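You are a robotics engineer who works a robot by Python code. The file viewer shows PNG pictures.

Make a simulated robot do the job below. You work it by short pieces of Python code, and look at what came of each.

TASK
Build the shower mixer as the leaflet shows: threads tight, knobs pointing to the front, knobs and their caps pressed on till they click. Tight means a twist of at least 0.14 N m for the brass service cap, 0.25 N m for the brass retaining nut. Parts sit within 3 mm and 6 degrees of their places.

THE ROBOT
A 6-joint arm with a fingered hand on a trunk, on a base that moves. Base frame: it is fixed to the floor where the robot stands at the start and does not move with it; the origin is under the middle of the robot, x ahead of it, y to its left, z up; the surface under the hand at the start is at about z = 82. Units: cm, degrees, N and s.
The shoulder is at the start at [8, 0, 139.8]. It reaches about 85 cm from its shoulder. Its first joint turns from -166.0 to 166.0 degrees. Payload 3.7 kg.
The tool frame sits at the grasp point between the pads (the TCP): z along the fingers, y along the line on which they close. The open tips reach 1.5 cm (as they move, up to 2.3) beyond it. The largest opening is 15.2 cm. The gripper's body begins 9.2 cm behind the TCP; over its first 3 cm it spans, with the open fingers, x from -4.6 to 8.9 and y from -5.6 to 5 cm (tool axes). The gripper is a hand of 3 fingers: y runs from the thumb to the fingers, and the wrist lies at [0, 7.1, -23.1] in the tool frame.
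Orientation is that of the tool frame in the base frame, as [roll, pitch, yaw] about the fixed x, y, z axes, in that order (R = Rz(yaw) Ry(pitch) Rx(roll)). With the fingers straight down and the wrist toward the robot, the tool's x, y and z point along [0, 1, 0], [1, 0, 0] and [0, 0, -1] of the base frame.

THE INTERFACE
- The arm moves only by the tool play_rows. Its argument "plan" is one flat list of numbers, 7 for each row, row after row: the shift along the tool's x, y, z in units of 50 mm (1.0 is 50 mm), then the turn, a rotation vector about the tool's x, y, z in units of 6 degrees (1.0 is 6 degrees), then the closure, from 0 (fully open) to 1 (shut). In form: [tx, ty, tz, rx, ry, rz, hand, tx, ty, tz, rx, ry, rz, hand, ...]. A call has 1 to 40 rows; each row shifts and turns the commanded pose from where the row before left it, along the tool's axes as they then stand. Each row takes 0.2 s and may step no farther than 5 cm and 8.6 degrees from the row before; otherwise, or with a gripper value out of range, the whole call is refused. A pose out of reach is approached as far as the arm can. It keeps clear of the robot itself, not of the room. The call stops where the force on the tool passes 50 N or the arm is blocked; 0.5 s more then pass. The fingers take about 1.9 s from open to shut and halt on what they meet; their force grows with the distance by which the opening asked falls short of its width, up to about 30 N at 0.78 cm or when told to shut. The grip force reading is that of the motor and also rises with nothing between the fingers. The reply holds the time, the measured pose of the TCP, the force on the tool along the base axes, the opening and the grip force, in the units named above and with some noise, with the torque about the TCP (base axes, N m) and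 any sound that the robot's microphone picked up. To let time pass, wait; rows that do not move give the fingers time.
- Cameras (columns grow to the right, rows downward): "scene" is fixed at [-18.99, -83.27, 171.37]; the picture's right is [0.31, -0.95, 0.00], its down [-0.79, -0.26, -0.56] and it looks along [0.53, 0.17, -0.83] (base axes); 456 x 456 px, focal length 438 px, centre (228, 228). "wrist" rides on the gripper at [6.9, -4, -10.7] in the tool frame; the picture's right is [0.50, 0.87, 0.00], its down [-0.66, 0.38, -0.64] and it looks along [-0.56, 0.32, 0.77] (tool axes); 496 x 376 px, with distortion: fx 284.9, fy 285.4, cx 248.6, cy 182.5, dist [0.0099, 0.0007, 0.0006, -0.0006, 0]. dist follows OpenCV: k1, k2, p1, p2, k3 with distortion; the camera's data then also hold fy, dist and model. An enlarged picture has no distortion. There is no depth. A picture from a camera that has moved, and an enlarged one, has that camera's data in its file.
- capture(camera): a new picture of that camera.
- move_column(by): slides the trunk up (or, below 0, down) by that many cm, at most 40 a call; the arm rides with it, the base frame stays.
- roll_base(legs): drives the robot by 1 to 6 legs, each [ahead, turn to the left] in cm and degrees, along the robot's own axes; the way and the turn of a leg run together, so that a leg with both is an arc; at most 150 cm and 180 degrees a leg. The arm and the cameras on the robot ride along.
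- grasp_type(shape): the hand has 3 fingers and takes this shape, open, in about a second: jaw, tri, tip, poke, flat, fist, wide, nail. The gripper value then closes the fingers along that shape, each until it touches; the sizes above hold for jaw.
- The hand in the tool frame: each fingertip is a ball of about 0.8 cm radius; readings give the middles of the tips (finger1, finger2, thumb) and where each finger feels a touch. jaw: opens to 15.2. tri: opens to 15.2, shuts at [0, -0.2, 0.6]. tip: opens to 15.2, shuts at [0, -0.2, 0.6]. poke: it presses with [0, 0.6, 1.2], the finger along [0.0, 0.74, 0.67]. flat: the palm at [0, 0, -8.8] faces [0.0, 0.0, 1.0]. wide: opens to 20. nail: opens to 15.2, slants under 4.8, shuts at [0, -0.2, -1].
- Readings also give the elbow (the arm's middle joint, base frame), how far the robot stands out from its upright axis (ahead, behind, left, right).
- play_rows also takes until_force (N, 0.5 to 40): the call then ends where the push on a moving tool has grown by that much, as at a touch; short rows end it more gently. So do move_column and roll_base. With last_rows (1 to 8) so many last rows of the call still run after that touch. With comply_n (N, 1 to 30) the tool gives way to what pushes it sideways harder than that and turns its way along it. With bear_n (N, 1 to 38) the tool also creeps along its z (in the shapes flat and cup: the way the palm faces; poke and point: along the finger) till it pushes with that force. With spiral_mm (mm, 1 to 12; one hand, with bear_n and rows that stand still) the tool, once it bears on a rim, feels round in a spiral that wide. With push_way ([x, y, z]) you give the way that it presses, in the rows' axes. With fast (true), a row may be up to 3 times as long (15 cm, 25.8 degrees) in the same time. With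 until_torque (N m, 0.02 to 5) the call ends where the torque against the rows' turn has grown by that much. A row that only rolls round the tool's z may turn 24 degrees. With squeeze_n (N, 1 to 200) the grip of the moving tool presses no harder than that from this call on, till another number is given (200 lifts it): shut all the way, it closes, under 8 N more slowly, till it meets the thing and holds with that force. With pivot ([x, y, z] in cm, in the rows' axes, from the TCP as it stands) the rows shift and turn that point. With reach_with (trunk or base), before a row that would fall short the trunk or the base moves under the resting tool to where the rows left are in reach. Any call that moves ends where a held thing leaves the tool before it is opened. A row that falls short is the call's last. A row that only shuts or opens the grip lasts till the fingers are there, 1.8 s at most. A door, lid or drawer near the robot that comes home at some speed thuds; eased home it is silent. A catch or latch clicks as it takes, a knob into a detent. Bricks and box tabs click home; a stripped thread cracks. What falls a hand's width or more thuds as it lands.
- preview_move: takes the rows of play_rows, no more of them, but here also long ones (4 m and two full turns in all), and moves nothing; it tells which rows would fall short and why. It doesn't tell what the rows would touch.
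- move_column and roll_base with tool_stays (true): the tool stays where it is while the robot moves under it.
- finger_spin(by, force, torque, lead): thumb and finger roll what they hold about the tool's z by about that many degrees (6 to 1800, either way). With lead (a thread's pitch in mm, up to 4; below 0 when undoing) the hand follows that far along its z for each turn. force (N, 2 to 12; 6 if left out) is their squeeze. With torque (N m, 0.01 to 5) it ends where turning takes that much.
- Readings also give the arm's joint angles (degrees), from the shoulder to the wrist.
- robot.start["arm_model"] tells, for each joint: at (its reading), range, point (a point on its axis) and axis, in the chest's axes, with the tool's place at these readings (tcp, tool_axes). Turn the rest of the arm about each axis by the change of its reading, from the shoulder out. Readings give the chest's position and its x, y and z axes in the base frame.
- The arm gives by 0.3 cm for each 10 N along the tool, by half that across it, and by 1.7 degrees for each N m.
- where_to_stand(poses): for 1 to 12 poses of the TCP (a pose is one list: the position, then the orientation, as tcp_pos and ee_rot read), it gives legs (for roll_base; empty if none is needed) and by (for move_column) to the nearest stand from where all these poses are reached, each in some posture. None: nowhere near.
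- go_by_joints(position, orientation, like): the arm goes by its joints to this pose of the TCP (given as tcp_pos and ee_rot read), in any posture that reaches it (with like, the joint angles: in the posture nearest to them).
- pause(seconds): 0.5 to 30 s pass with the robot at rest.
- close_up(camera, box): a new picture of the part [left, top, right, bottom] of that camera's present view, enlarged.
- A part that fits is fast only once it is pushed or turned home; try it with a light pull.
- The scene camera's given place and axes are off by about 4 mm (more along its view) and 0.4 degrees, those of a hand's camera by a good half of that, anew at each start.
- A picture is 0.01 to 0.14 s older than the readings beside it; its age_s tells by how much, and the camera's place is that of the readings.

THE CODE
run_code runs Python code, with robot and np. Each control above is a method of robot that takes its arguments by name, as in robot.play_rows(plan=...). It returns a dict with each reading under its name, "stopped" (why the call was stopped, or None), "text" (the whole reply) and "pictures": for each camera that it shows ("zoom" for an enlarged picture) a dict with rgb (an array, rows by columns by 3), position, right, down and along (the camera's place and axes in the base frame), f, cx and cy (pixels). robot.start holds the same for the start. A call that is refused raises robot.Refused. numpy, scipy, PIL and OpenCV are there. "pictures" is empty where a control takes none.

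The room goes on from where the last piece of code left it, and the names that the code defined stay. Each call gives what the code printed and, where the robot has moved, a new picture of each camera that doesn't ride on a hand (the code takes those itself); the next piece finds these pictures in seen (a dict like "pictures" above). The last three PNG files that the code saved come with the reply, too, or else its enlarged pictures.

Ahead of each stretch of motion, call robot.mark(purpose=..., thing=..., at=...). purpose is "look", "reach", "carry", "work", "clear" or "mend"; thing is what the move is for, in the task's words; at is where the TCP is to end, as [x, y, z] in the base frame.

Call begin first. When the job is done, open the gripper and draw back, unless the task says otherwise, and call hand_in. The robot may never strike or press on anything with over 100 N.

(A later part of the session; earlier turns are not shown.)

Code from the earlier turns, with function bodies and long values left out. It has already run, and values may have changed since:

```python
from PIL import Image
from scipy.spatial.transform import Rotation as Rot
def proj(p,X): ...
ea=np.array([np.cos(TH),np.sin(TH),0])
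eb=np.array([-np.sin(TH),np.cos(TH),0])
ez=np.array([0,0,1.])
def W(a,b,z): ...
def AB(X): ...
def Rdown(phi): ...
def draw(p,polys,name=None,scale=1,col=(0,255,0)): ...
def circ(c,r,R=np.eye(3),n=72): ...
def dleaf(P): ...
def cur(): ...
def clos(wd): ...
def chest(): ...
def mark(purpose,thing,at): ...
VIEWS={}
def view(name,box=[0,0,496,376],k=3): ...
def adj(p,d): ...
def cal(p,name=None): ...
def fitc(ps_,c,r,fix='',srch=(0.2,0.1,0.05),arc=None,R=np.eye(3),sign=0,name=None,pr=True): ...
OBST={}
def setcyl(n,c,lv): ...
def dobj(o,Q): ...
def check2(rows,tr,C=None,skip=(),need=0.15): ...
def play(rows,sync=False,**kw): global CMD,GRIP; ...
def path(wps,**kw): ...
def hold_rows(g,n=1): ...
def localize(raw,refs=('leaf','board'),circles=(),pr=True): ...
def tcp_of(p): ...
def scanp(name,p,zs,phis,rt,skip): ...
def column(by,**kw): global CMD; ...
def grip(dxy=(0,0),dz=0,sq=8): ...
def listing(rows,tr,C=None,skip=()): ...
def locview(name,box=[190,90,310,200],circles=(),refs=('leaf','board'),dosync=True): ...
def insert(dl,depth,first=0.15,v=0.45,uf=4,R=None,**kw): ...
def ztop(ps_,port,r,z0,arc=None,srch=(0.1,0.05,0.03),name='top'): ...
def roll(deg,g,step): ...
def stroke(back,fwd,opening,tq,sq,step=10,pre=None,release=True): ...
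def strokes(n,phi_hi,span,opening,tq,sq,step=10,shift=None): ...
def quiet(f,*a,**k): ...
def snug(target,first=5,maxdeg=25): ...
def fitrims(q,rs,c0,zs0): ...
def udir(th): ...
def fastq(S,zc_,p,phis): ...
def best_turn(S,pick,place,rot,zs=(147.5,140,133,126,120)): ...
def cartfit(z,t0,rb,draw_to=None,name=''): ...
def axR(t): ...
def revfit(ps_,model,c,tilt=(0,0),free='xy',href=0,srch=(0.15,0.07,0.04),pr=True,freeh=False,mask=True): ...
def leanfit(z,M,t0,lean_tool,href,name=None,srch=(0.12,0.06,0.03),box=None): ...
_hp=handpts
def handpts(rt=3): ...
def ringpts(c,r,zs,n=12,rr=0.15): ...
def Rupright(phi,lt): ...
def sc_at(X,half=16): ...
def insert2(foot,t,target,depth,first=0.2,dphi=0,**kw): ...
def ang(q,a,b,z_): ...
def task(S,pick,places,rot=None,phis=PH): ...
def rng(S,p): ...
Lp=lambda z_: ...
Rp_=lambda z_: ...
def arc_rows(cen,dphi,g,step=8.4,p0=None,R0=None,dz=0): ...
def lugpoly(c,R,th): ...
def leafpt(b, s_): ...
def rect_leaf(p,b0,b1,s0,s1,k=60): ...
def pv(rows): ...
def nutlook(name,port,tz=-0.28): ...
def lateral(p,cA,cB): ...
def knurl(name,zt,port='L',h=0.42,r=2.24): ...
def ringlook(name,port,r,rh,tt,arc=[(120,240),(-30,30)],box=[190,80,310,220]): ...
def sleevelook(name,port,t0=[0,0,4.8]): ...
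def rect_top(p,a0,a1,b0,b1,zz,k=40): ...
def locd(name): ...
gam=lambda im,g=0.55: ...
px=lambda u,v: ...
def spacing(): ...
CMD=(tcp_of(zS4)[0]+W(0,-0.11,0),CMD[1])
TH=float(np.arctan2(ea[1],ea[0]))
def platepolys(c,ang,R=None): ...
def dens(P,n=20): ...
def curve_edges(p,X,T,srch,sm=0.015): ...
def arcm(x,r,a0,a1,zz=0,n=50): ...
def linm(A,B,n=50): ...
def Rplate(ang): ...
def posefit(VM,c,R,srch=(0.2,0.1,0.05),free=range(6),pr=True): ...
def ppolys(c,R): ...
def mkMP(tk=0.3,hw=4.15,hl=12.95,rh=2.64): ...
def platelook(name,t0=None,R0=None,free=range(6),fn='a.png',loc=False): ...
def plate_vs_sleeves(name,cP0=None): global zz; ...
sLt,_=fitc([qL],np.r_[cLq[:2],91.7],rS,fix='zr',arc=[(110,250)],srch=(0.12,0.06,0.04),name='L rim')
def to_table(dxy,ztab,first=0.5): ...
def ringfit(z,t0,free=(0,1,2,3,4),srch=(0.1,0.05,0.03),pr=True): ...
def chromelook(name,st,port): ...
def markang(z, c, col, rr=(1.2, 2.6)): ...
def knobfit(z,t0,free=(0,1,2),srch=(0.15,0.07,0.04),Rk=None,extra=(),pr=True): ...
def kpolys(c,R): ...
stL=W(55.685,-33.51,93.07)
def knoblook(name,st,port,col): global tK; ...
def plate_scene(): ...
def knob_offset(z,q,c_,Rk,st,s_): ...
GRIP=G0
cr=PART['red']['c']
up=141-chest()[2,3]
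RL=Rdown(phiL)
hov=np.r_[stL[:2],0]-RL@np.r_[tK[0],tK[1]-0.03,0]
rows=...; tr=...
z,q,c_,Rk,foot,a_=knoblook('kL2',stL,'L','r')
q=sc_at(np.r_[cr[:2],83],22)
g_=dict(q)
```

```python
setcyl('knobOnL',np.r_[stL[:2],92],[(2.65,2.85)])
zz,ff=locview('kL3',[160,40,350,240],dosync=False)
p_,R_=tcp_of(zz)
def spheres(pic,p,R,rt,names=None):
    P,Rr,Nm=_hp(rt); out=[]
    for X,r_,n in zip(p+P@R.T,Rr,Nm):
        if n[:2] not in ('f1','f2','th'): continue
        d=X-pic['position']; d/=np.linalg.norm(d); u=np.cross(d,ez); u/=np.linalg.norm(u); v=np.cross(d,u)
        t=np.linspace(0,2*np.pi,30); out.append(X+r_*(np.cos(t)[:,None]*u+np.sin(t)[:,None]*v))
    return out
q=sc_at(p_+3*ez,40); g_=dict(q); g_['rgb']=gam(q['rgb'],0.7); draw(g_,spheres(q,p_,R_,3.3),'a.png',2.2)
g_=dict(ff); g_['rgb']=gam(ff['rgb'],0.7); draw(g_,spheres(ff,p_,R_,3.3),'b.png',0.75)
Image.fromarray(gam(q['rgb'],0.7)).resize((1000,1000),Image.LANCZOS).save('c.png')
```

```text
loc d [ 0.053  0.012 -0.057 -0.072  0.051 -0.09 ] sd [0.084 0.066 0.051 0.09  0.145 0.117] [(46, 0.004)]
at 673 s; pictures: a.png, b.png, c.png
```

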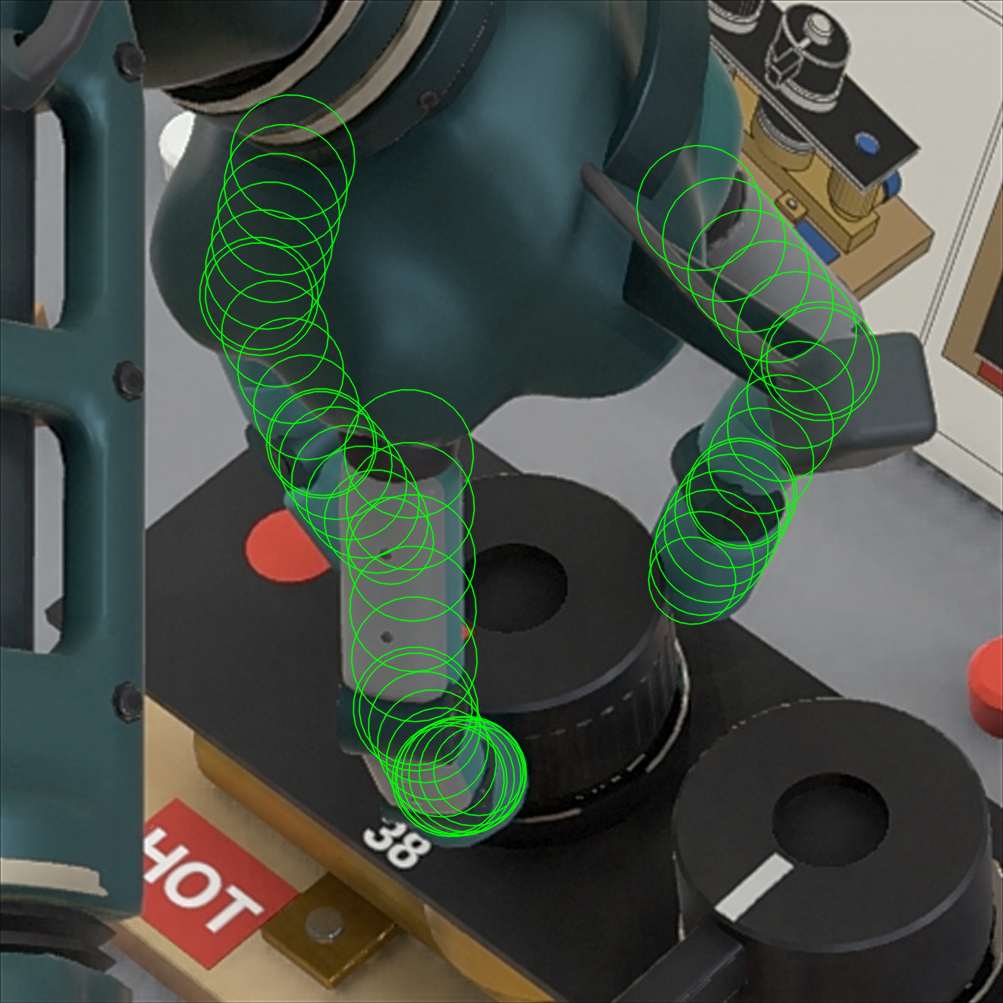

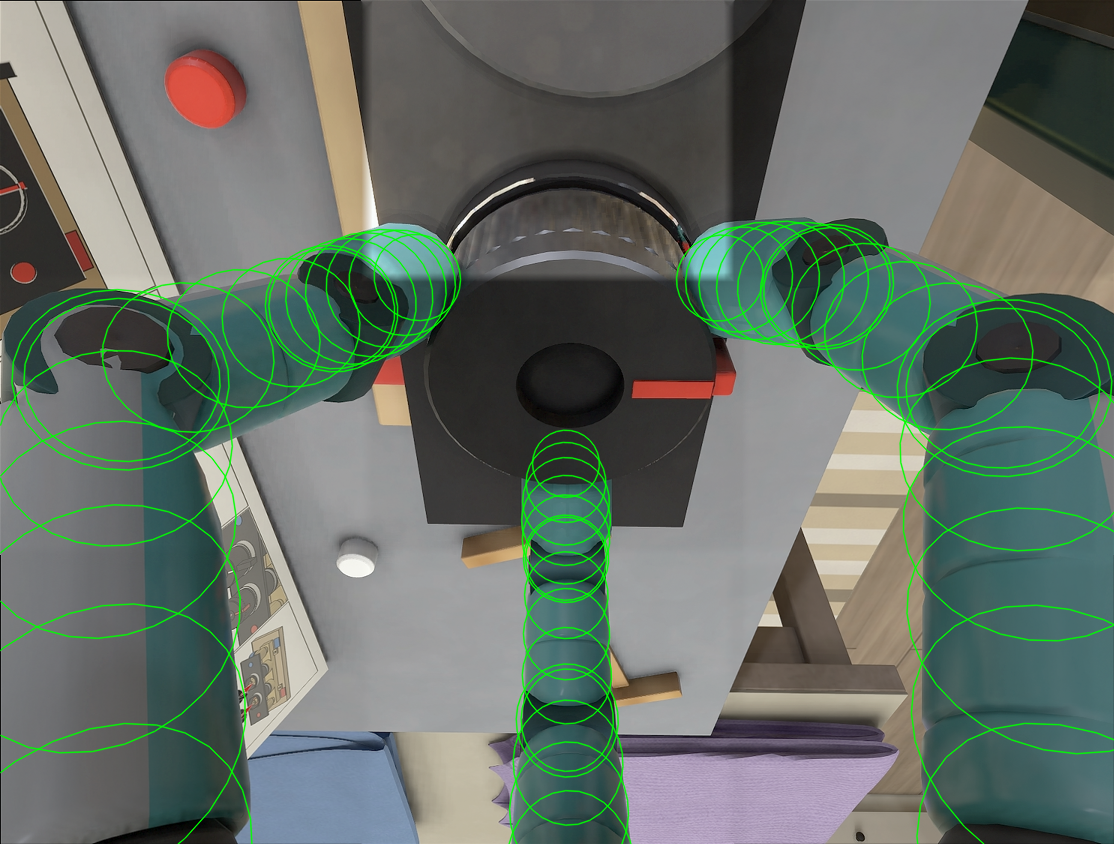

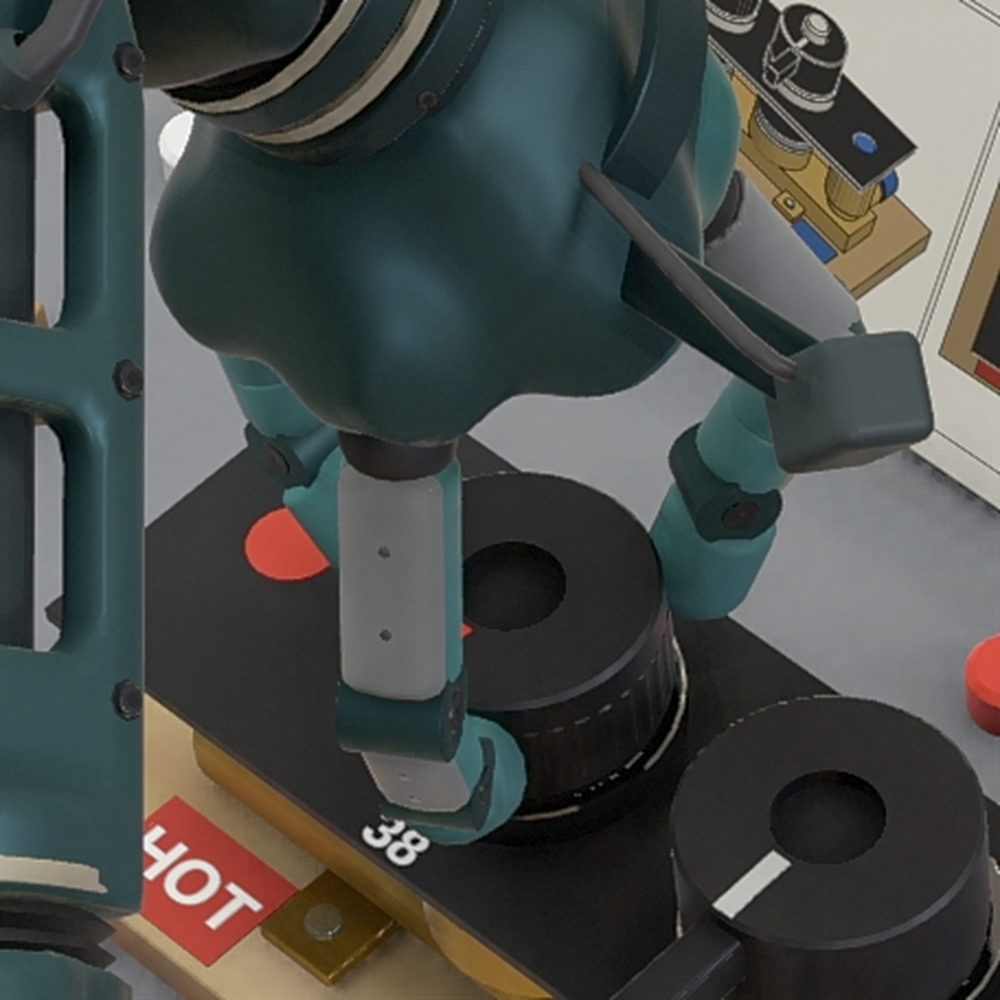

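```python
zc_=adj(cal(view('rc0',[20,0,170,130],k=6)),localize(VIEWS['kL3f'],refs=('leaf','board')))
L=[np.array([W(63.2,b,83.75) for b in np.linspace(-42,-25,20)]),np.array([W(63.2,b,82.25) for b in np.linspace(-42,-25,20)]),np.array([W(69.72,b,82.25) for b in np.linspace(-42,-25,20)])]
g_=dict(zc_); g_['rgb']=gam(zc_['rgb'],0.8); draw(g_,L+[circ(np.r_[cr[:2],83.35],1.0),circ(np.r_[cr[:2],82.25],1.0)],'a.png',1.1)
def gapclear(c,phi,ta,tb,da,rt):
    R=Rot.from_rotvec(np.radians(ta)*eb+np.radians(tb)*ea).as_matrix()@Rdown(phi)
    P,Rr,Nm=_hp(rt); B=np.array([[rt*np.cos(a),rt*np.sin(a),0.6] for a in np.radians([30,150,-90])])
    p=np.r_[c[:2],0]+da*ea-R@np.array([0,0,0.6]); h=(p+B@R.T)[:,2]; p[2]+=82.25+0.8-h.min()
    Pw=p+P@R.T; Q=np.c_[Pw@ea,Pw@eb,Pw[:,2]]
    return (dleaf(Pw)-Rr).min(),(dobj(OBST['board'][0],Q)-Rr).min(),(dobj(OBST['plateOn'][0],Q)-Rr).min(),h.max()-h.min()
for rt in (2.2,1.95,1.65):
  for phi in (220,230,240,250,260,270,280):
    best=max(((min(v[:3]),ta,tb,da,np.round(v,2)) for ta in range(-8,5,1) for tb in (-4,-2,0,2,4) for da in (0,) for v in [gapclear(cr,phi,ta,tb,da,rt)] if v[3]<0.22),key=lambda x:x[0])
    print(rt,phi,np.round(gapclear(cr,phi,0,0,0,rt),2),best[1:])
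```

```text
loc d [ 0.053  0.012 -0.057 -0.072  0.051 -0.09 ] sd [0.084 0.066 0.051 0.09  0.145 0.117] [(46, 0.004)]
2.2 220 [ 0.87 -0.67  0.34  0.  ] (3, 0, 0, array([ 0.82, -0.48,  0.6 ,  0.19]))
2.2 230 [ 0.51 -0.54  0.59  0.  ] (3, 2, 0, array([ 0.18, -0.36,  0.85,  0.22]))
2.2 240 [-0.   -0.41  1.    0.  ] (2, -2, 0, array([-0.15, -0.19,  1.17,  0.18]))
2.2 250 [-0.38 -0.12  1.55  0.  ] (-2, -2, 0, array([-0.06, -0.12,  1.39,  0.19]))
2.2 260 [-0.61  0.25  2.24  0.  ] (-3, 0, 0, array([-0.2 ,  0.15,  1.99,  0.19]))
2.2 270 [-0.69  0.75  3.03  0.  ] (-3, 0, 0, array([-0.29,  0.66,  2.78,  0.17]))
2.2 280 [-0.61  0.25  2.24  0.  ] (-3, 0, 0, array([-0.21,  0.15,  1.99,  0.19]))
1.95 220 [ 0.99 -0.56  0.4   0.  ] (3, -2, 0, array([ 0.95, -0.33,  0.65,  0.21]))
1.95 230 [ 0.52 -0.49  0.64  0.  ] (3, -2, 0, array([ 0.29, -0.21,  0.9 ,  0.2 ]))
1.95 240 [ 0.01 -0.32  1.05  0.  ] (0, -4, 0, array([ 0.17, -0.14,  1.05,  0.2 ]))
1.95 250 [-0.36 -0.05  1.6   0.  ] (-2, -2, 0, array([-0.05, -0.03,  1.43,  0.17]))
1.95 260 [-0.59  0.31  2.27  0.  ] (-3, -2, 0, array([-0.16,  0.29,  2.03,  0.21]))
1.95 270 [-0.67  0.8   3.05  0.  ] (-4, 0, 0, array([-0.14,  0.69,  2.73,  0.2 ]))
1.95 280 [-0.6   0.31  2.27  0.  ] (-3, 2, 0, array([-0.16,  0.29,  2.03,  0.21]))
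1.65 220 [ 1.13 -0.49  0.46  0.  ] (4, -2, 0, array([ 0.85, -0.17,  0.8 ,  0.22]))
1.65 230 [ 0.53 -0.38  0.71  0.  ] (4, -2, 0, array([ 0.19, -0.09,  1.05,  0.2 ]))
1.65 240 [ 0.03 -0.22  1.11  0.  ] (1, -4, 0, array([ 0.06, -0.  ,  1.19,  0.2 ]))
1.65 250 [-0.34  0.02  1.65  0.  ] (-2, -4, 0, array([0.02, 0.12, 1.48, 0.22]))
1.65 260 [-0.57  0.39  2.31  0.  ] (-4, -2, 0, array([-0.02,  0.32,  1.99,  0.22]))
1.65 270 [-0.65  0.87  3.09  0.  ] (-5, 0, 0, array([0.  , 0.73, 2.69, 0.22]))
1.65 280 [-0.57  0.39  2.31  0.  ] (-4, 2, 0, array([-0.02,  0.32,  1.99,  0.22]))
at 673 s; pictures: a.png
```

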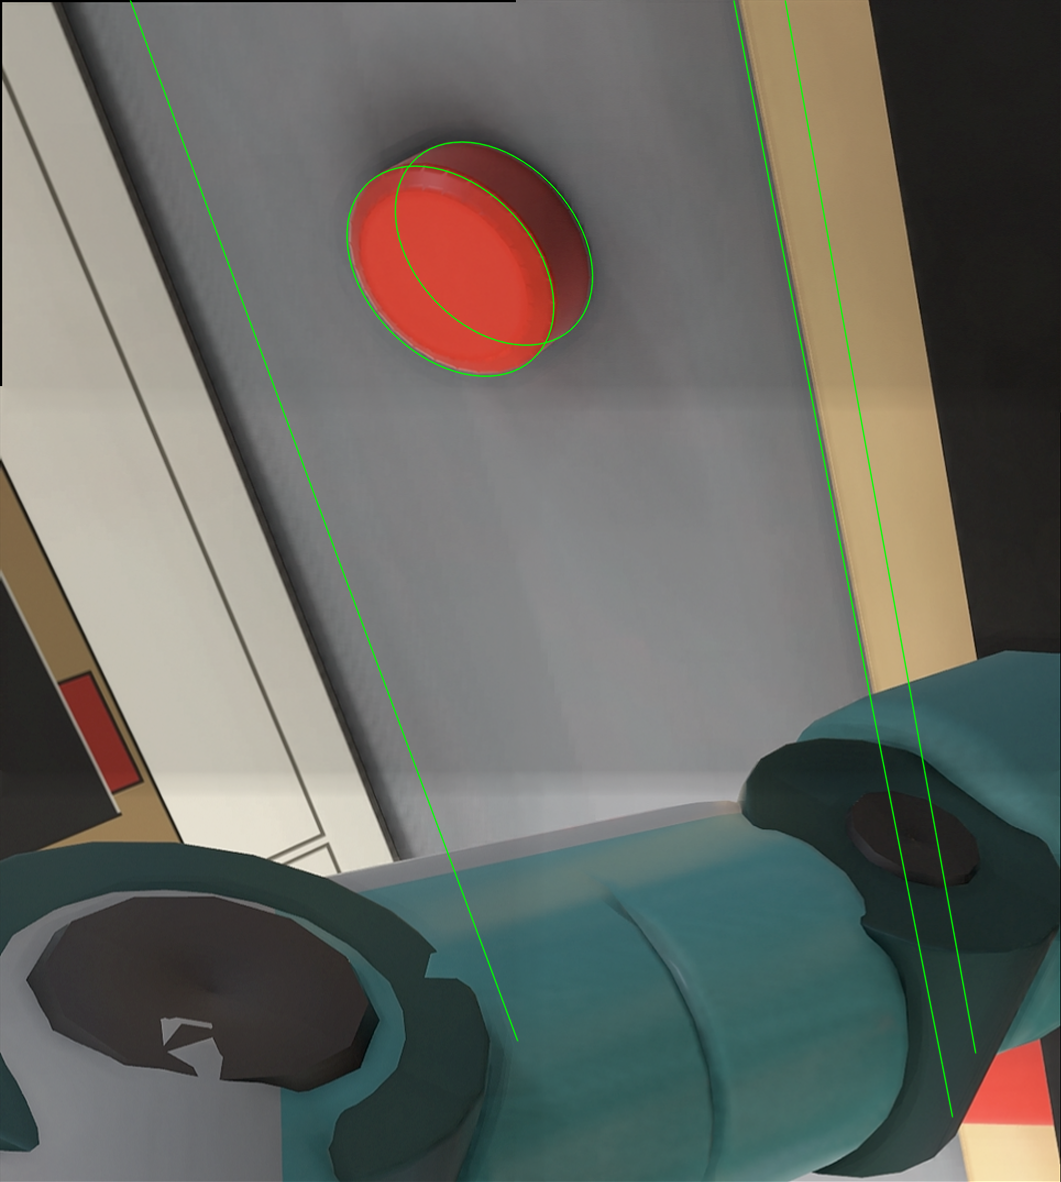

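```python
def gap2(p,R,rt):
    P,Rr,Nm=_hp(rt); Pw=p+P@R.T; Q=np.c_[Pw@ea,Pw@eb,Pw[:,2]]
    return np.round([(dleaf(Pw)-Rr).min(),(dobj(OBST['board'][0],Q)-Rr).min(),(dobj(OBST['plateOn'][0],Q)-Rr).min()],2)
for da,dz,rt in ((-0.8,1.2,2.8),(-0.8,0.5,2.8),(-0.8,0.25,2.8),(-0.9,0,2.8),(-0.95,0,2.4),(-0.95,0,1.7)):
    print(da,dz,rt,gap2(np.r_[cr[:2],83.87+dz]+da*ea,Rdown(270),rt))
HELD=None; HP=None
g1=clos(6.6); g2=clos(4.0); p0=CMD[0]; R270=Rdown(270)
hv=np.r_[cr[:2],85.2]-0.8*ea
rows,tr=path([(p0+2.8*ez,None,g1),(W(64.5,-35.3,97.3),Rdown(262),g2),(hv+7*ez,R270,g2),(hv,None,g2)],g0=g1,v=3.0,blend=2.5)
G0=GRIP; GRIP=g1; ok=check2(rows,tr,skip=('red',)); GRIP=G0; listing(rows,tr,skip=('red',))
scanp('Lcap',np.r_[stL[:2],96.3],[chest()[2,3]],[240,250,260,270],1.7,('knobOnL',))
```

```text
-0.8 1.2 2.8 [0.67 0.66 2.16]
-0.8 0.5 2.8 [0.32 0.22 2.16]
-0.8 0.25 2.8 [0.19 0.1  2.16]
-0.9 0 2.8 [ 0.16 -0.13  2.06]
-0.95 0 2.4 [ 0.23 -0.05  2.05]
-0.95 0 1.7 [0.28 0.14 2.13]
  rows 10 joint margin (10.0, array([ -78.,   -1.,    0.,  127.,  -38., -105., -130.])) clear (0.46, 'f1tip-knobOnL') elbow z 107 | every row is in reach
[ 55.75 -33.45  94.92] 242 m 12 [ 125. -103. -125.] (0.46, 'f1tip-knobOnL')
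[ 56.45 -33.6   96.78] 243 m 10 [ 127. -105. -130.] (0.89, 'f1tip-knobOnL')
[ 59.18 -34.18  97.01] 250 m 15 [ 126. -100. -138.] (0.98, 'f1tip-knobOnL')
[ 61.98 -34.77  97.16] 256 m 20 [ 123.  -95. -146.] (2.4, 'f1tip-knobOnL')
[ 64.26 -35.24  96.56] 262 m 19 [ 120.  -90. -153.] (3.63, 'f1tip-knobOnR')
[ 65.38 -35.44  94.28] 267 m 16 [ 115.  -83. -156.] (3.82, 'f1tip-knobOnR')
[ 65.91 -35.52  91.49] 270 m 13 [ 110.  -76. -159.] (3.11, 'f1tip-plateOn')
[ 65.99 -35.54  88.64] 270 m 15 [ 105.  -70. -157.] (2.44, 'th-leaflet')
[ 65.99 -35.54  86.1 ] 270 m 16 [ 100.  -65. -156.] (1.17, 'th-leaflet')
[ 65.99 -35.54  85.2 ] 270 m 17 [  98.  -63. -155.] (0.71, 'f1tip-board')
Lcap 141.19  | 240: m8 q4=127 ez107 2.1 thtip-cream | 250: m14 q4=129 ez107 2.1 thtip-cream | 260: m16 q4=131 ez107 2.1 f1tip-cream | 270: m15 q4=132 ez107 2.1 f1tip-cream
at 673 s; pictures: scene
```

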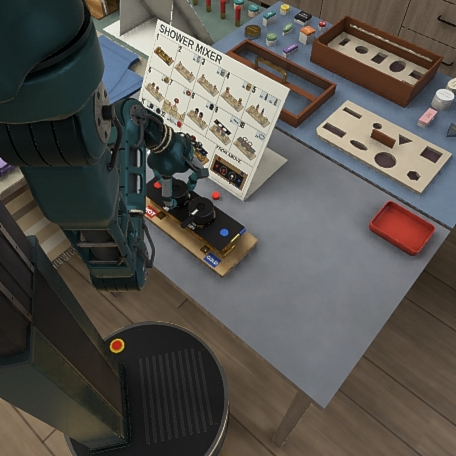

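```python
Rt=Rot.from_rotvec(np.radians(-2)*eb).as_matrix()@Rdown(270)
print(AB(Rt[:,2]))
for da,dz,rt in ((-0.7,1.3,2.7),(-0.7,0.3,2.7),(-0.7,0.0,2.7),(-0.7,0,2.2),(-0.7,0,1.7)):
    print(da,dz,rt,gap2(np.r_[cr[:2],83.86+dz]+da*ea,Rt,rt))
g2=clos(3.8); hv=np.r_[cr[:2],85.35]-0.7*ea
rows,tr=path([(p0+3.2*ez,None,g1),(W(64.5,-35.3,97.6),Rdown(262),g2),(hv+7*ez,Rt,g2),(hv,None,g2)],g0=g1,v=3.0,blend=2.5)
G0=GRIP; GRIP=g1; ok=check2(rows,tr,skip=('red',)); GRIP=G0
if ok:
    mark('clear','red-marked knob',p0+3*ez); play(hold_rows(g1))
    mark('reach','red cap',np.r_[cr[:2],83.9]-0.7*ea); play(rows)
    z,f=locview('rc1',[170,30,350,210],dosync=False); p_,R_=tcp_of(z); print(AB(p_),AB(p_-cur()[0]),AB(R_[:,2]),gap2(p_,R_,2.7))
    g_=dict(f); g_['rgb']=gam(f['rgb'],0.7); draw(g_,L,'b.png',0.7)
    g_=dict(z); g_['rgb']=gam(z['rgb'],0.7); draw(g_,L+[circ(np.r_[cr[:2],83.35],1.0),circ(np.r_[cr[:2],82.25],1.0)],'a.png',0.8)
```

```text
[ 0.03 -0.   -1.  ]
-0.7 1.3 2.7 [0.87 0.8  2.13]
-0.7 0.3 2.7 [0.37 0.18 2.13]
-0.7 0.0 2.7 [0.22 0.05 2.13]
-0.7 0 2.2 [0.25 0.17 2.18]
-0.7 0 1.7 [0.29 0.3  2.24]
  rows 10 joint margin (9.0, array([ -78.,   -0.,    0.,  128.,  -38., -106., -130.])) clear (0.46, 'f1tip-knobOnL') elbow z 107 | every row is in reach
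t 674.0 tcp(ab) [ 55.73 -33.41  94.1 ] phi 241.9 tilt [-0.18  0.09] F(ab) [ 0.31  0.79 -0.1 ] Tq [-0.04, -0.02, 0.0] w 6.63 gf 0.2 stop: None
    mean force: [-0.59, -0.33, -0.21] | fingertips: [[3.6, 2.08, 0.62], [-3.54, 1.93, 0.6], [0.01, -4.1, 0.6]] | joint angles: [-79.1, -3.1, 0.0, 123.4, -37.9, -101.4, -124.1] | joints allow a turn about the tool's z of: [20.0, -50.0]
    meas-cmd [-0.02  0.05  0.08] [0.08 0.06 0.1 ]
t 676.5 tcp(ab) [ 66.04 -35.52  85.31] phi 269.8 tilt [2.1  0.09] F(ab) [-0.4  -0.83 -0.9 ] Tq [-0.02, 0.0, -0.01] w 3.73 gf 0.1 stop: None
    fingertips: [[2.3, 1.43, 0.56], [-2.31, 1.36, 0.62], [-0.02, -2.75, 0.56]] | joint angles: [-60.4, 0.9, 0.0, 98.9, -17.3, -61.4, -153.8] | joints allow a turn about the tool's z of: [100.0, -10.0]
    meas-cmd [-0.05  0.01 -0.04] [ 0.05 -0.13 -0.2 ]
loc d [ 0.004 -0.026  0.008  0.05  -0.085  0.002] sd [0.061 0.053 0.051 0.169 0.191 0.149] [(18, 0.007), (2, 0.003)]
[ 66.17 -35.48  85.33] [0.13 0.05 0.02] [ 0.04  0.   -1.  ] [0.89 0.96 2.2 ]
at 676 s; pictures: scene, b.png, a.png
```

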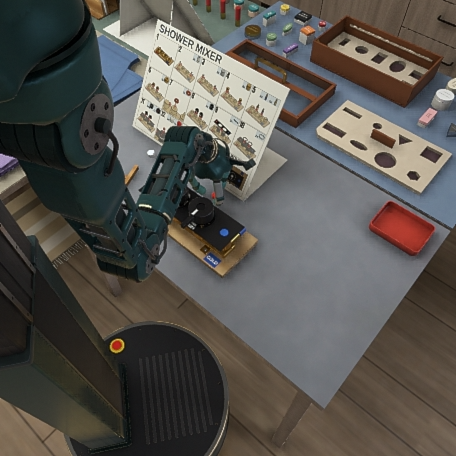

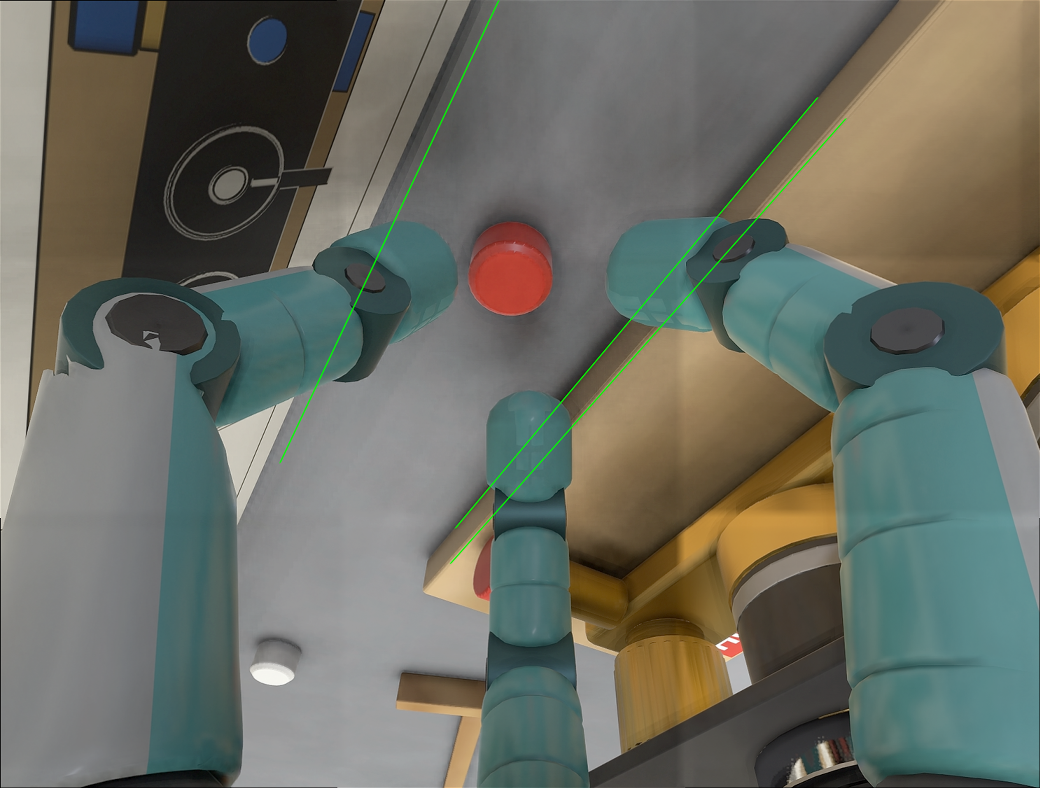

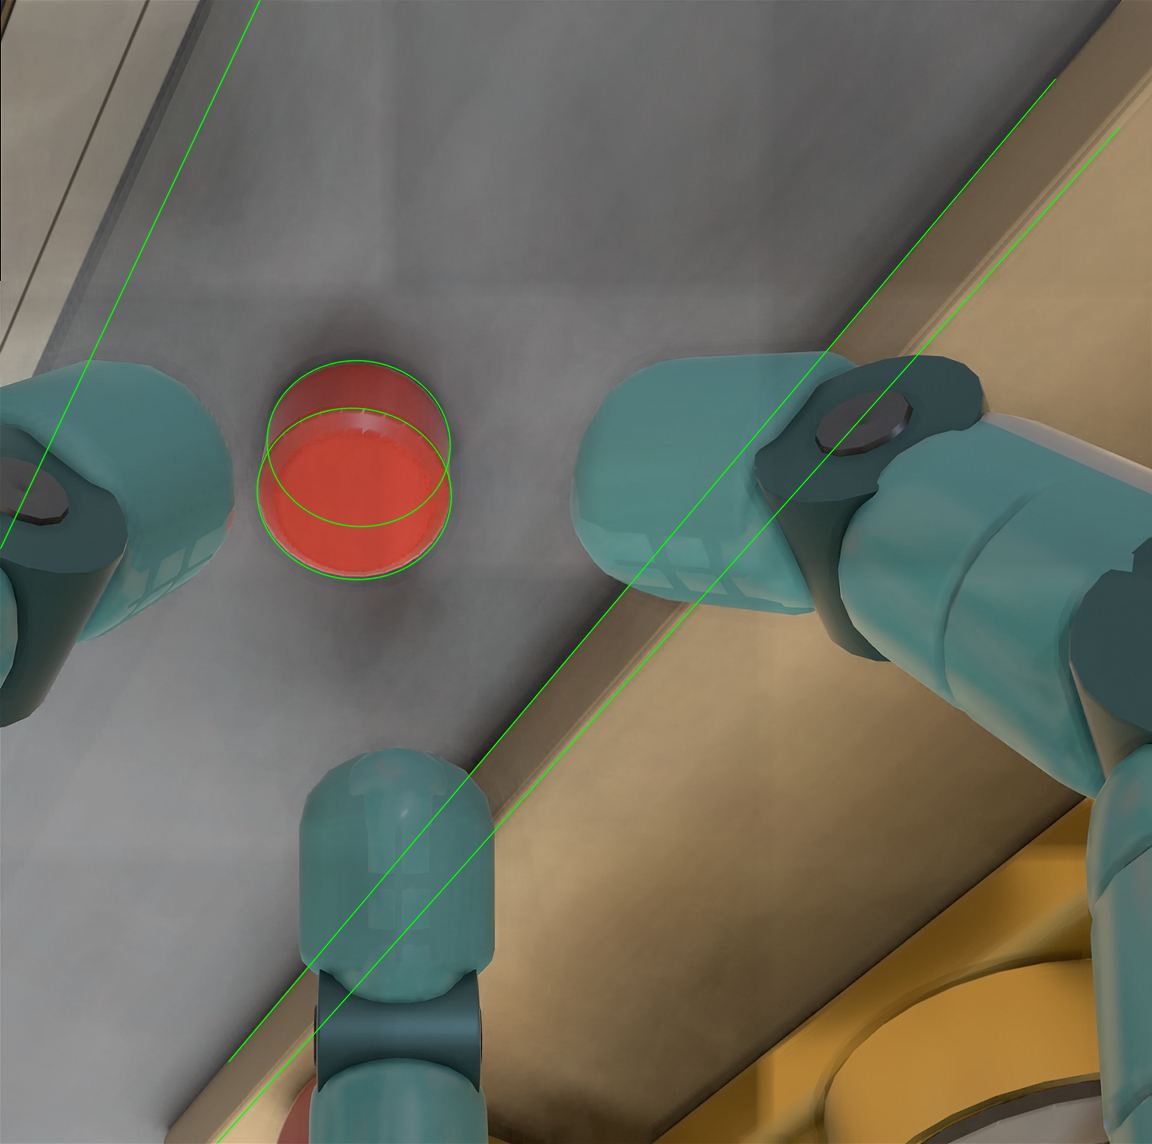

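```python
tg=np.r_[cr[:2],83.87]-0.67*ea; dl=tg-p_; print(AB(dl), gap2(tg,R_,2.7))
rows,tr=path([(CMD[0]+np.r_[dl[:2],-0.5],None,None),(CMD[0]+dl,None,None)],v=0.4,blend=0.15,ease=False)
r=play(rows,until_force=2.5)
z,f=locview('rc2',[170,30,350,210],dosync=False); p_,R_=tcp_of(z); print(AB(p_),gap2(p_,R_,2.7))
g_=dict(z); g_['rgb']=gam(z['rgb'],0.7); draw(g_,L+[circ(np.r_[cr[:2],83.35],1.0),circ(np.r_[cr[:2],82.25],1.0)],'a.png',0.8)
if not r['stopped'] and abs(p_[2]-83.87)<0.07:
    grip(sq=6)
    z,f=locview('rc3',[190,70,310,190],dosync=False); p_,R_=tcp_of(z); print(AB(p_))
    c0=np.r_[(p_+0.6*R_[:,2])[:2],83.35]
    g_=dict(z); g_['rgb']=gam(z['rgb'],0.7); draw(g_,[circ(c0,1.0),circ(c0-1.1*ez,1.0)],'b.png',1.0)
```

```text
[-0.05 -0.06 -1.46] [0.21 0.07 2.15]
t 677.7 tcp(ab) [ 65.99 -35.5   83.78] phi 269.8 tilt [2.1  0.09] F(ab) [ 0.07 -0.41  0.7 ] Tq [-0.02, -0.03, -0.03] w 3.75 gf 0.1 stop: None
    fingertips: [[2.3, 1.43, 0.56], [-2.31, 1.36, 0.62], [-0.02, -2.75, 0.56]] | joint angles: [-60.2, 0.8, 0.0, 95.8, -17.8, -58.2, -152.8] | joints allow a turn about the tool's z of: [100.0, -10.0]
    meas-cmd [-0.05  0.09 -0.11] [ 0.05 -0.13 -0.2 ]
loc d [ 0.013  0.009 -0.1    0.028  0.03  -0.057] sd [0.056 0.047 0.049 0.162 0.187 0.148] [(16, 0.006), (2, 0.001)]
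[ 66.14 -35.64  83.84] [0.18 0.07 2.16]
t 679.3 tcp(ab) [ 65.99 -35.49  83.82] phi 269.8 tilt [2.1  0.09] F(ab) [ 0.06  0.35 -0.8 ] Tq [-0.01, -0.02, 0.0] w 1.56 gf 5.9 stop: None
    mean force: [-0.14, 0.07, 0.45] | fingertips: [[1.38, 0.68, 0.63], [-1.5, 0.8, 0.59], [-0.01, -1.43, 0.62]] | touch: [[0.77, 0.44, 0.6], [-0.89, 0.66, 0.67], [0.0, -0.86, 0.71]] | joint angles: [-60.3, 0.8, 0.0, 95.9, -17.8, -58.2, -152.8] | joints allow a turn about the tool's z of: [100.0, -10.0]
    meas-cmd [-0.05  0.11 -0.07] [ 0.05 -0.13 -0.2 ]
    tips (array([-0.09,  0.13,  0.61]), np.float64(1.564272307814062))
loc d [-0.011 -0.001 -0.077 -0.035  0.056 -0.072] sd [0.039 0.044 0.037 0.158 0.137 0.138] [(22, 0.006), (2, 0.001)]
[ 66.15 -35.6   83.86]
at 679 s; pictures: scene, a.png, b.png
```

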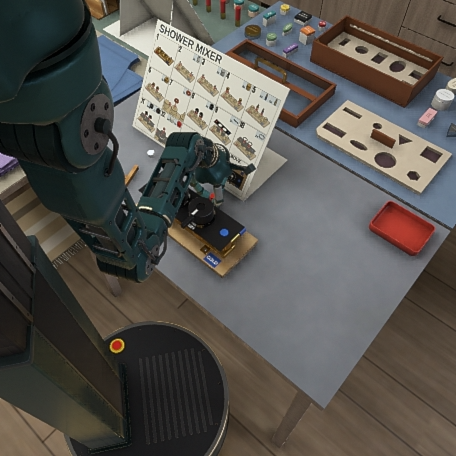

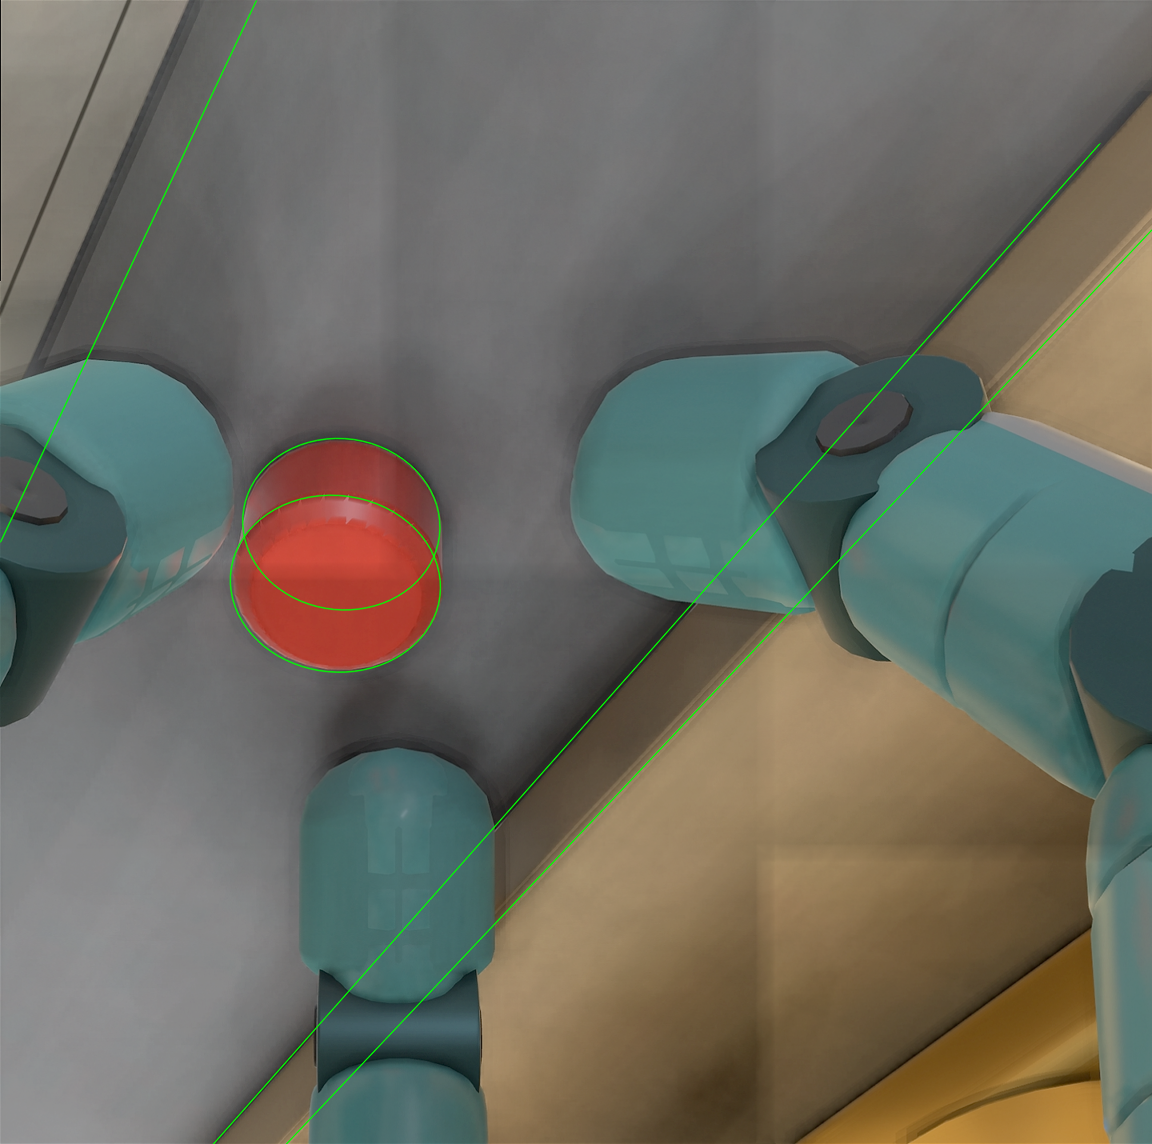

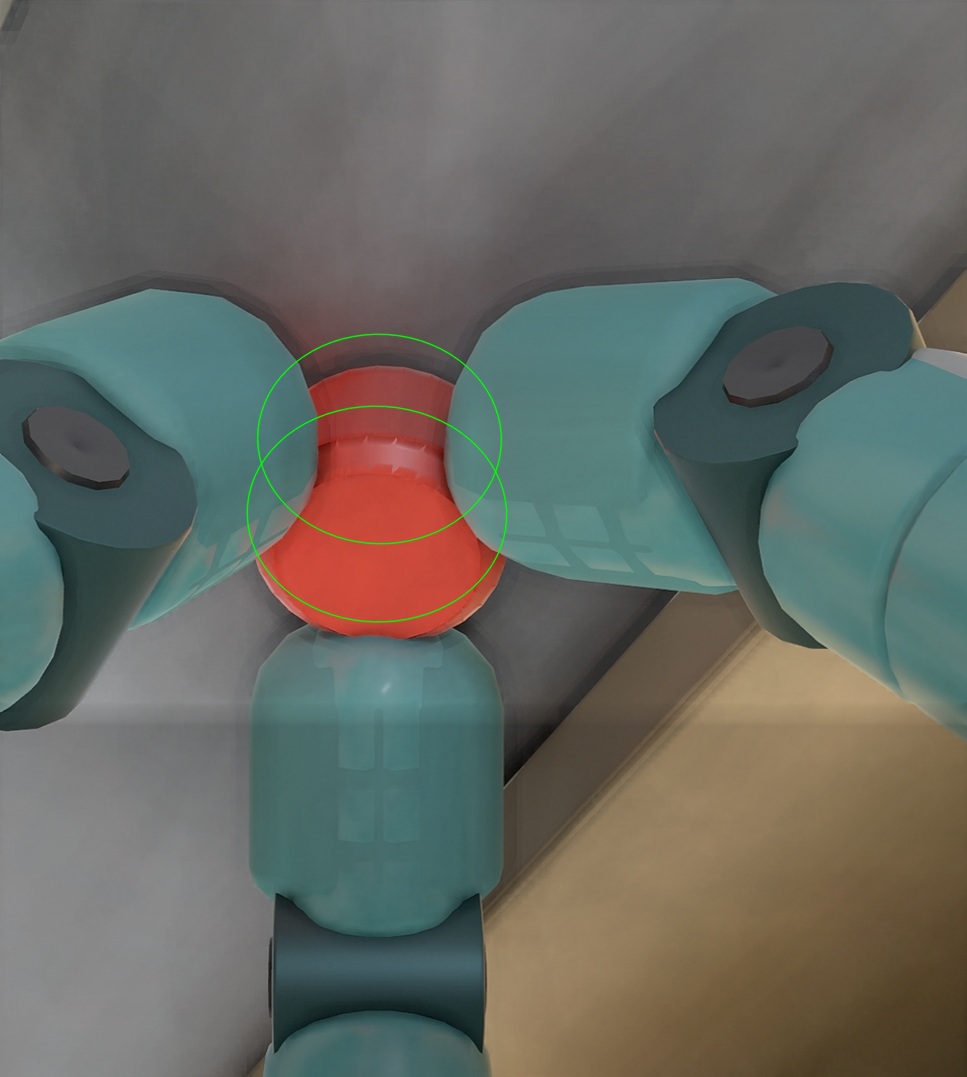

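```python
z2=adj(cal(VIEWS['rc2']),localize(VIEWS['rc2f'],refs=('leaf','board')))
def crop(pic,X,half,k):
    uv=proj(pic,X)[0]; x0,y0=int(uv[0]-half),int(uv[1]-half); g=dict(pic); g['rgb']=np.ascontiguousarray(pic['rgb'][y0:y0+2*half,x0:x0+2*half]); g['cx']=pic['cx']-x0; g['cy']=pic['cy']-y0; return g
c2=crop(z2,np.r_[cr[:2],82.9],200,2); c2['rgb']=gam(c2['rgb'],0.8)
Image.fromarray(c2['rgb']).resize((1000,1000),Image.LANCZOS).save('a.png')
c3=crop(z,c0-0.5*ez+W(0,0.15,0),200,2); c3['rgb']=gam(c3['rgb'],0.8)
Image.fromarray(c3['rgb']).resize((1000,1000),Image.LANCZOS).save('b.png')
```

```text
loc d [ 0.013  0.009 -0.1    0.028  0.03  -0.057] sd [0.056 0.047 0.049 0.162 0.187 0.148] [(16, 0.006), (2, 0.001)]
at 679 s; pictures: a.png, b.png
```

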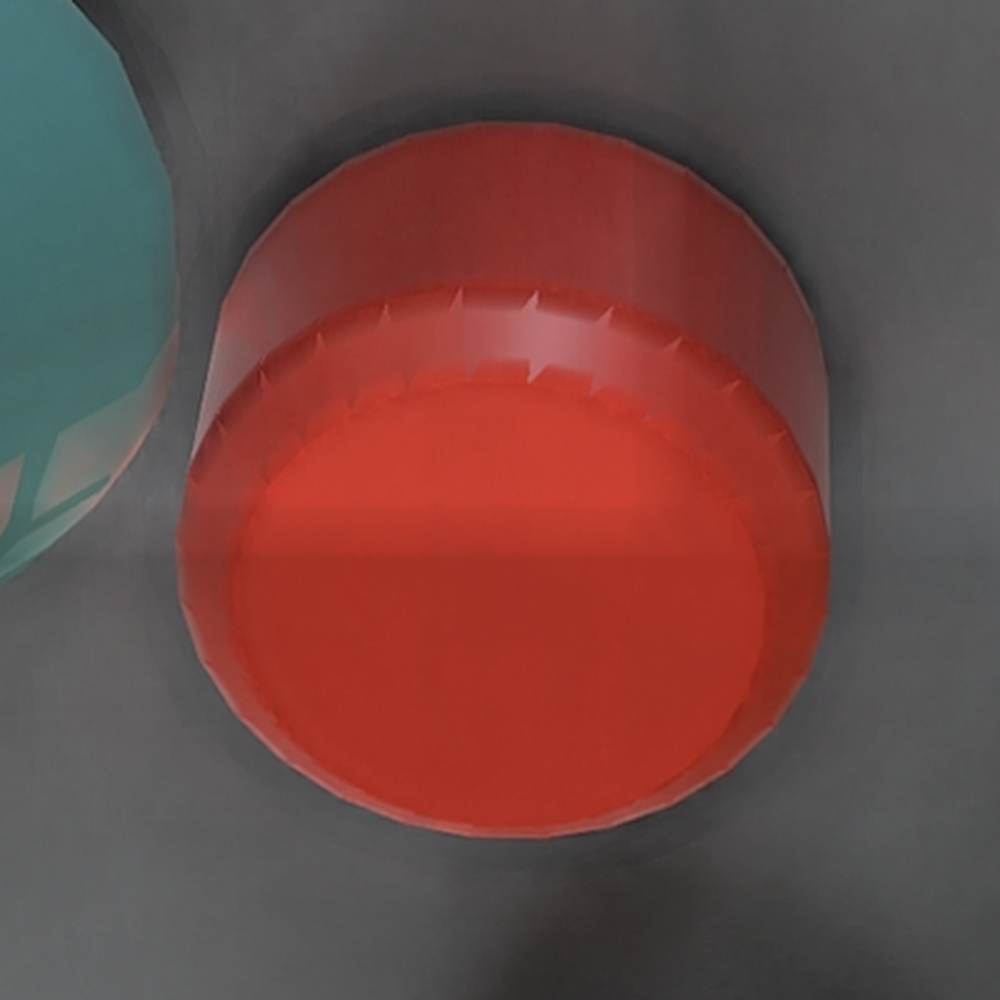

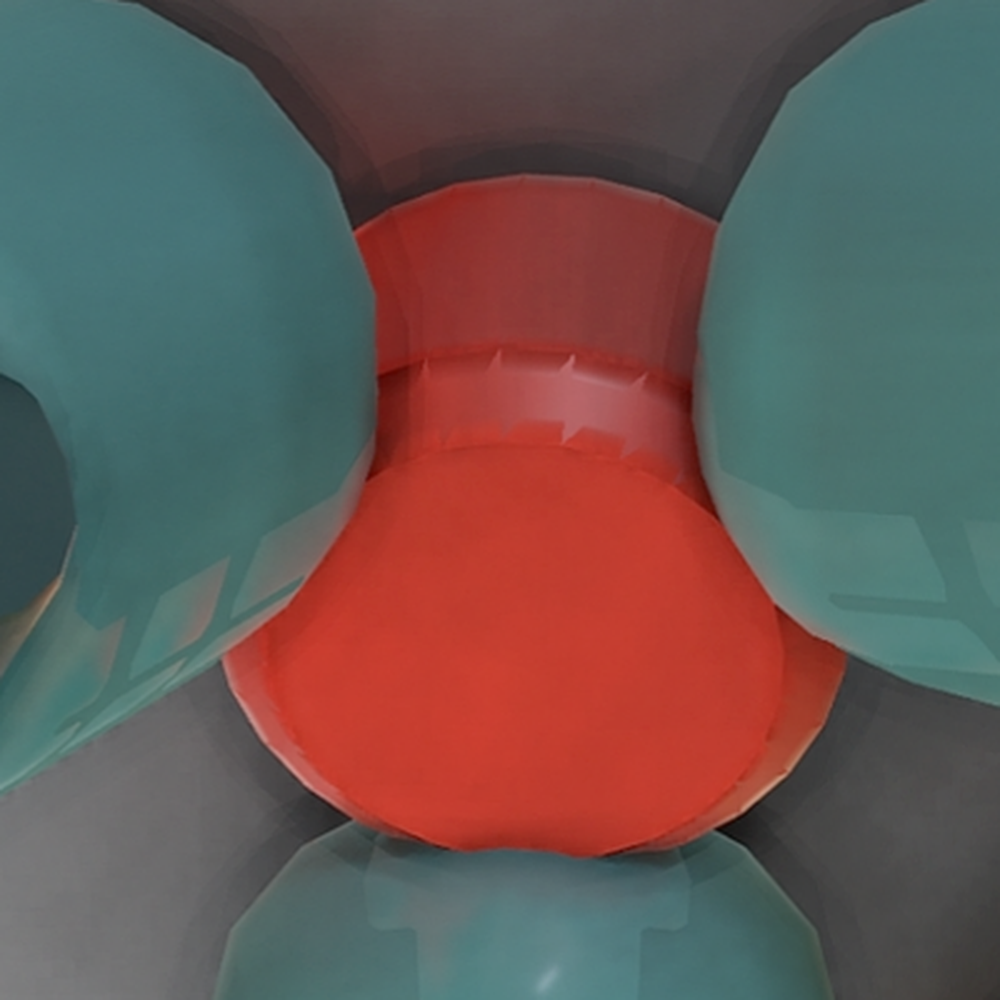

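```python
del crop
def crop(p,box,k=1):
    q=dict(p); x0,y0,x1,y1=box; im=Image.fromarray(np.ascontiguousarray(p['rgb'])).crop((x0,y0,x1,y1)); w,h=int(round((x1-x0)*k)),int(round((y1-y0)*k))
    q['rgb']=np.array(im.resize((w,h),Image.LANCZOS)); q['f']=p['f']*k; q['cx']=(p['cx']-x0+0.5)*k-0.5; q['cy']=(p['cy']-y0+0.5)*k-0.5
    if 'fy' in p: q['fy']=p['fy']*k
    return q
print([k for k in z2.keys()])
def around(pic,X,half,k=2.5,gm=0.8):
    uv=proj(pic,X)[0]; x0,y0=int(uv[0]-half),int(uv[1]-half); g=crop(pic,[x0,y0,x0+2*half,y0+2*half],k); g['rgb']=gam(g['rgb'],gm); return g
cb,rb=fitc([z2],np.r_[cr[:2],82.25],1.0,fix='z',arc=[(-70+300-TH*0,70+300)],srch=(0.08,0.04,0.02),name='bottom') if False else (None,None)
Rc=Rdown(270)@np.diag([1,-1,-1.])
cb,_=posefit([(z2,[arcm(0,1.0,-35,95,0,60)])],np.r_[cr[:2],82.25],Rc,srch=(0.08,0.04,0.02),free=[0,1])
for nm,r0,h0,arcs in (('far rim',1.0,0.95,[(130,290)]),('crease',1.0,0.95,[(-20,80)]),('flat',0.81,1.12,[(0,360)])):
    best=[]
    for r_ in np.arange(r0-0.03,r0+0.031,0.01):
        c__,_=posefit([(z2,[arcm(0,r_,a0,a1,0,60) for a0,a1 in arcs])],cb+h0*ez,Rc,srch=(0.06,0.03,0.02),free=[2],pr=False); best.append((round(r_,2),round(c__[2]-82.25,3)))
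    print(nm,best)
draw(around(z2,cb+0.6*ez,200),[circ(cb,1.0),circ(cb+0.96*ez,1.0),circ(cb+1.14*ez,0.81)],'a.png')
```

```text
['rgb', 'f', 'cx', 'cy', 'position', 'right', 'down', 'along', 'cam', 'tcp', 'tips']
c [ 66.767 -35.526  82.25 ] ang 270.00 normal lean [ 0. -0.] [(60, 0.0)]
far rim [(np.float64(0.97), np.float64(1.033)), (np.float64(0.98), np.float64(1.021)), (np.float64(0.99), np.float64(1.047)), (np.float64(1.0), np.float64(1.033)), (np.float64(1.01), np.float64(1.017)), (np.float64(1.02), np.float64(1.001)), (np.float64(1.03), np.float64(0.986))]
crease [(np.float64(0.97), np.float64(1.032)), (np.float64(0.98), np.float64(0.938)), (np.float64(0.99), np.float64(0.958)), (np.float64(1.0), np.float64(0.979)), (np.float64(1.01), np.float64(0.999)), (np.float64(1.02), np.float64(1.019)), (np.float64(1.03), np.float64(1.039))]
flat [(np.float64(0.78), np.float64(1.096)), (np.float64(0.79), np.float64(1.117)), (np.float64(0.8), np.float64(1.138)), (np.float64(0.81), np.float64(1.216)), (np.float64(0.82), np.float64(1.208)), (np.float64(0.83), np.float64(1.199)), (np.float64(0.84), np.float64(1.188))]
at 679 s; pictures: a.png
```

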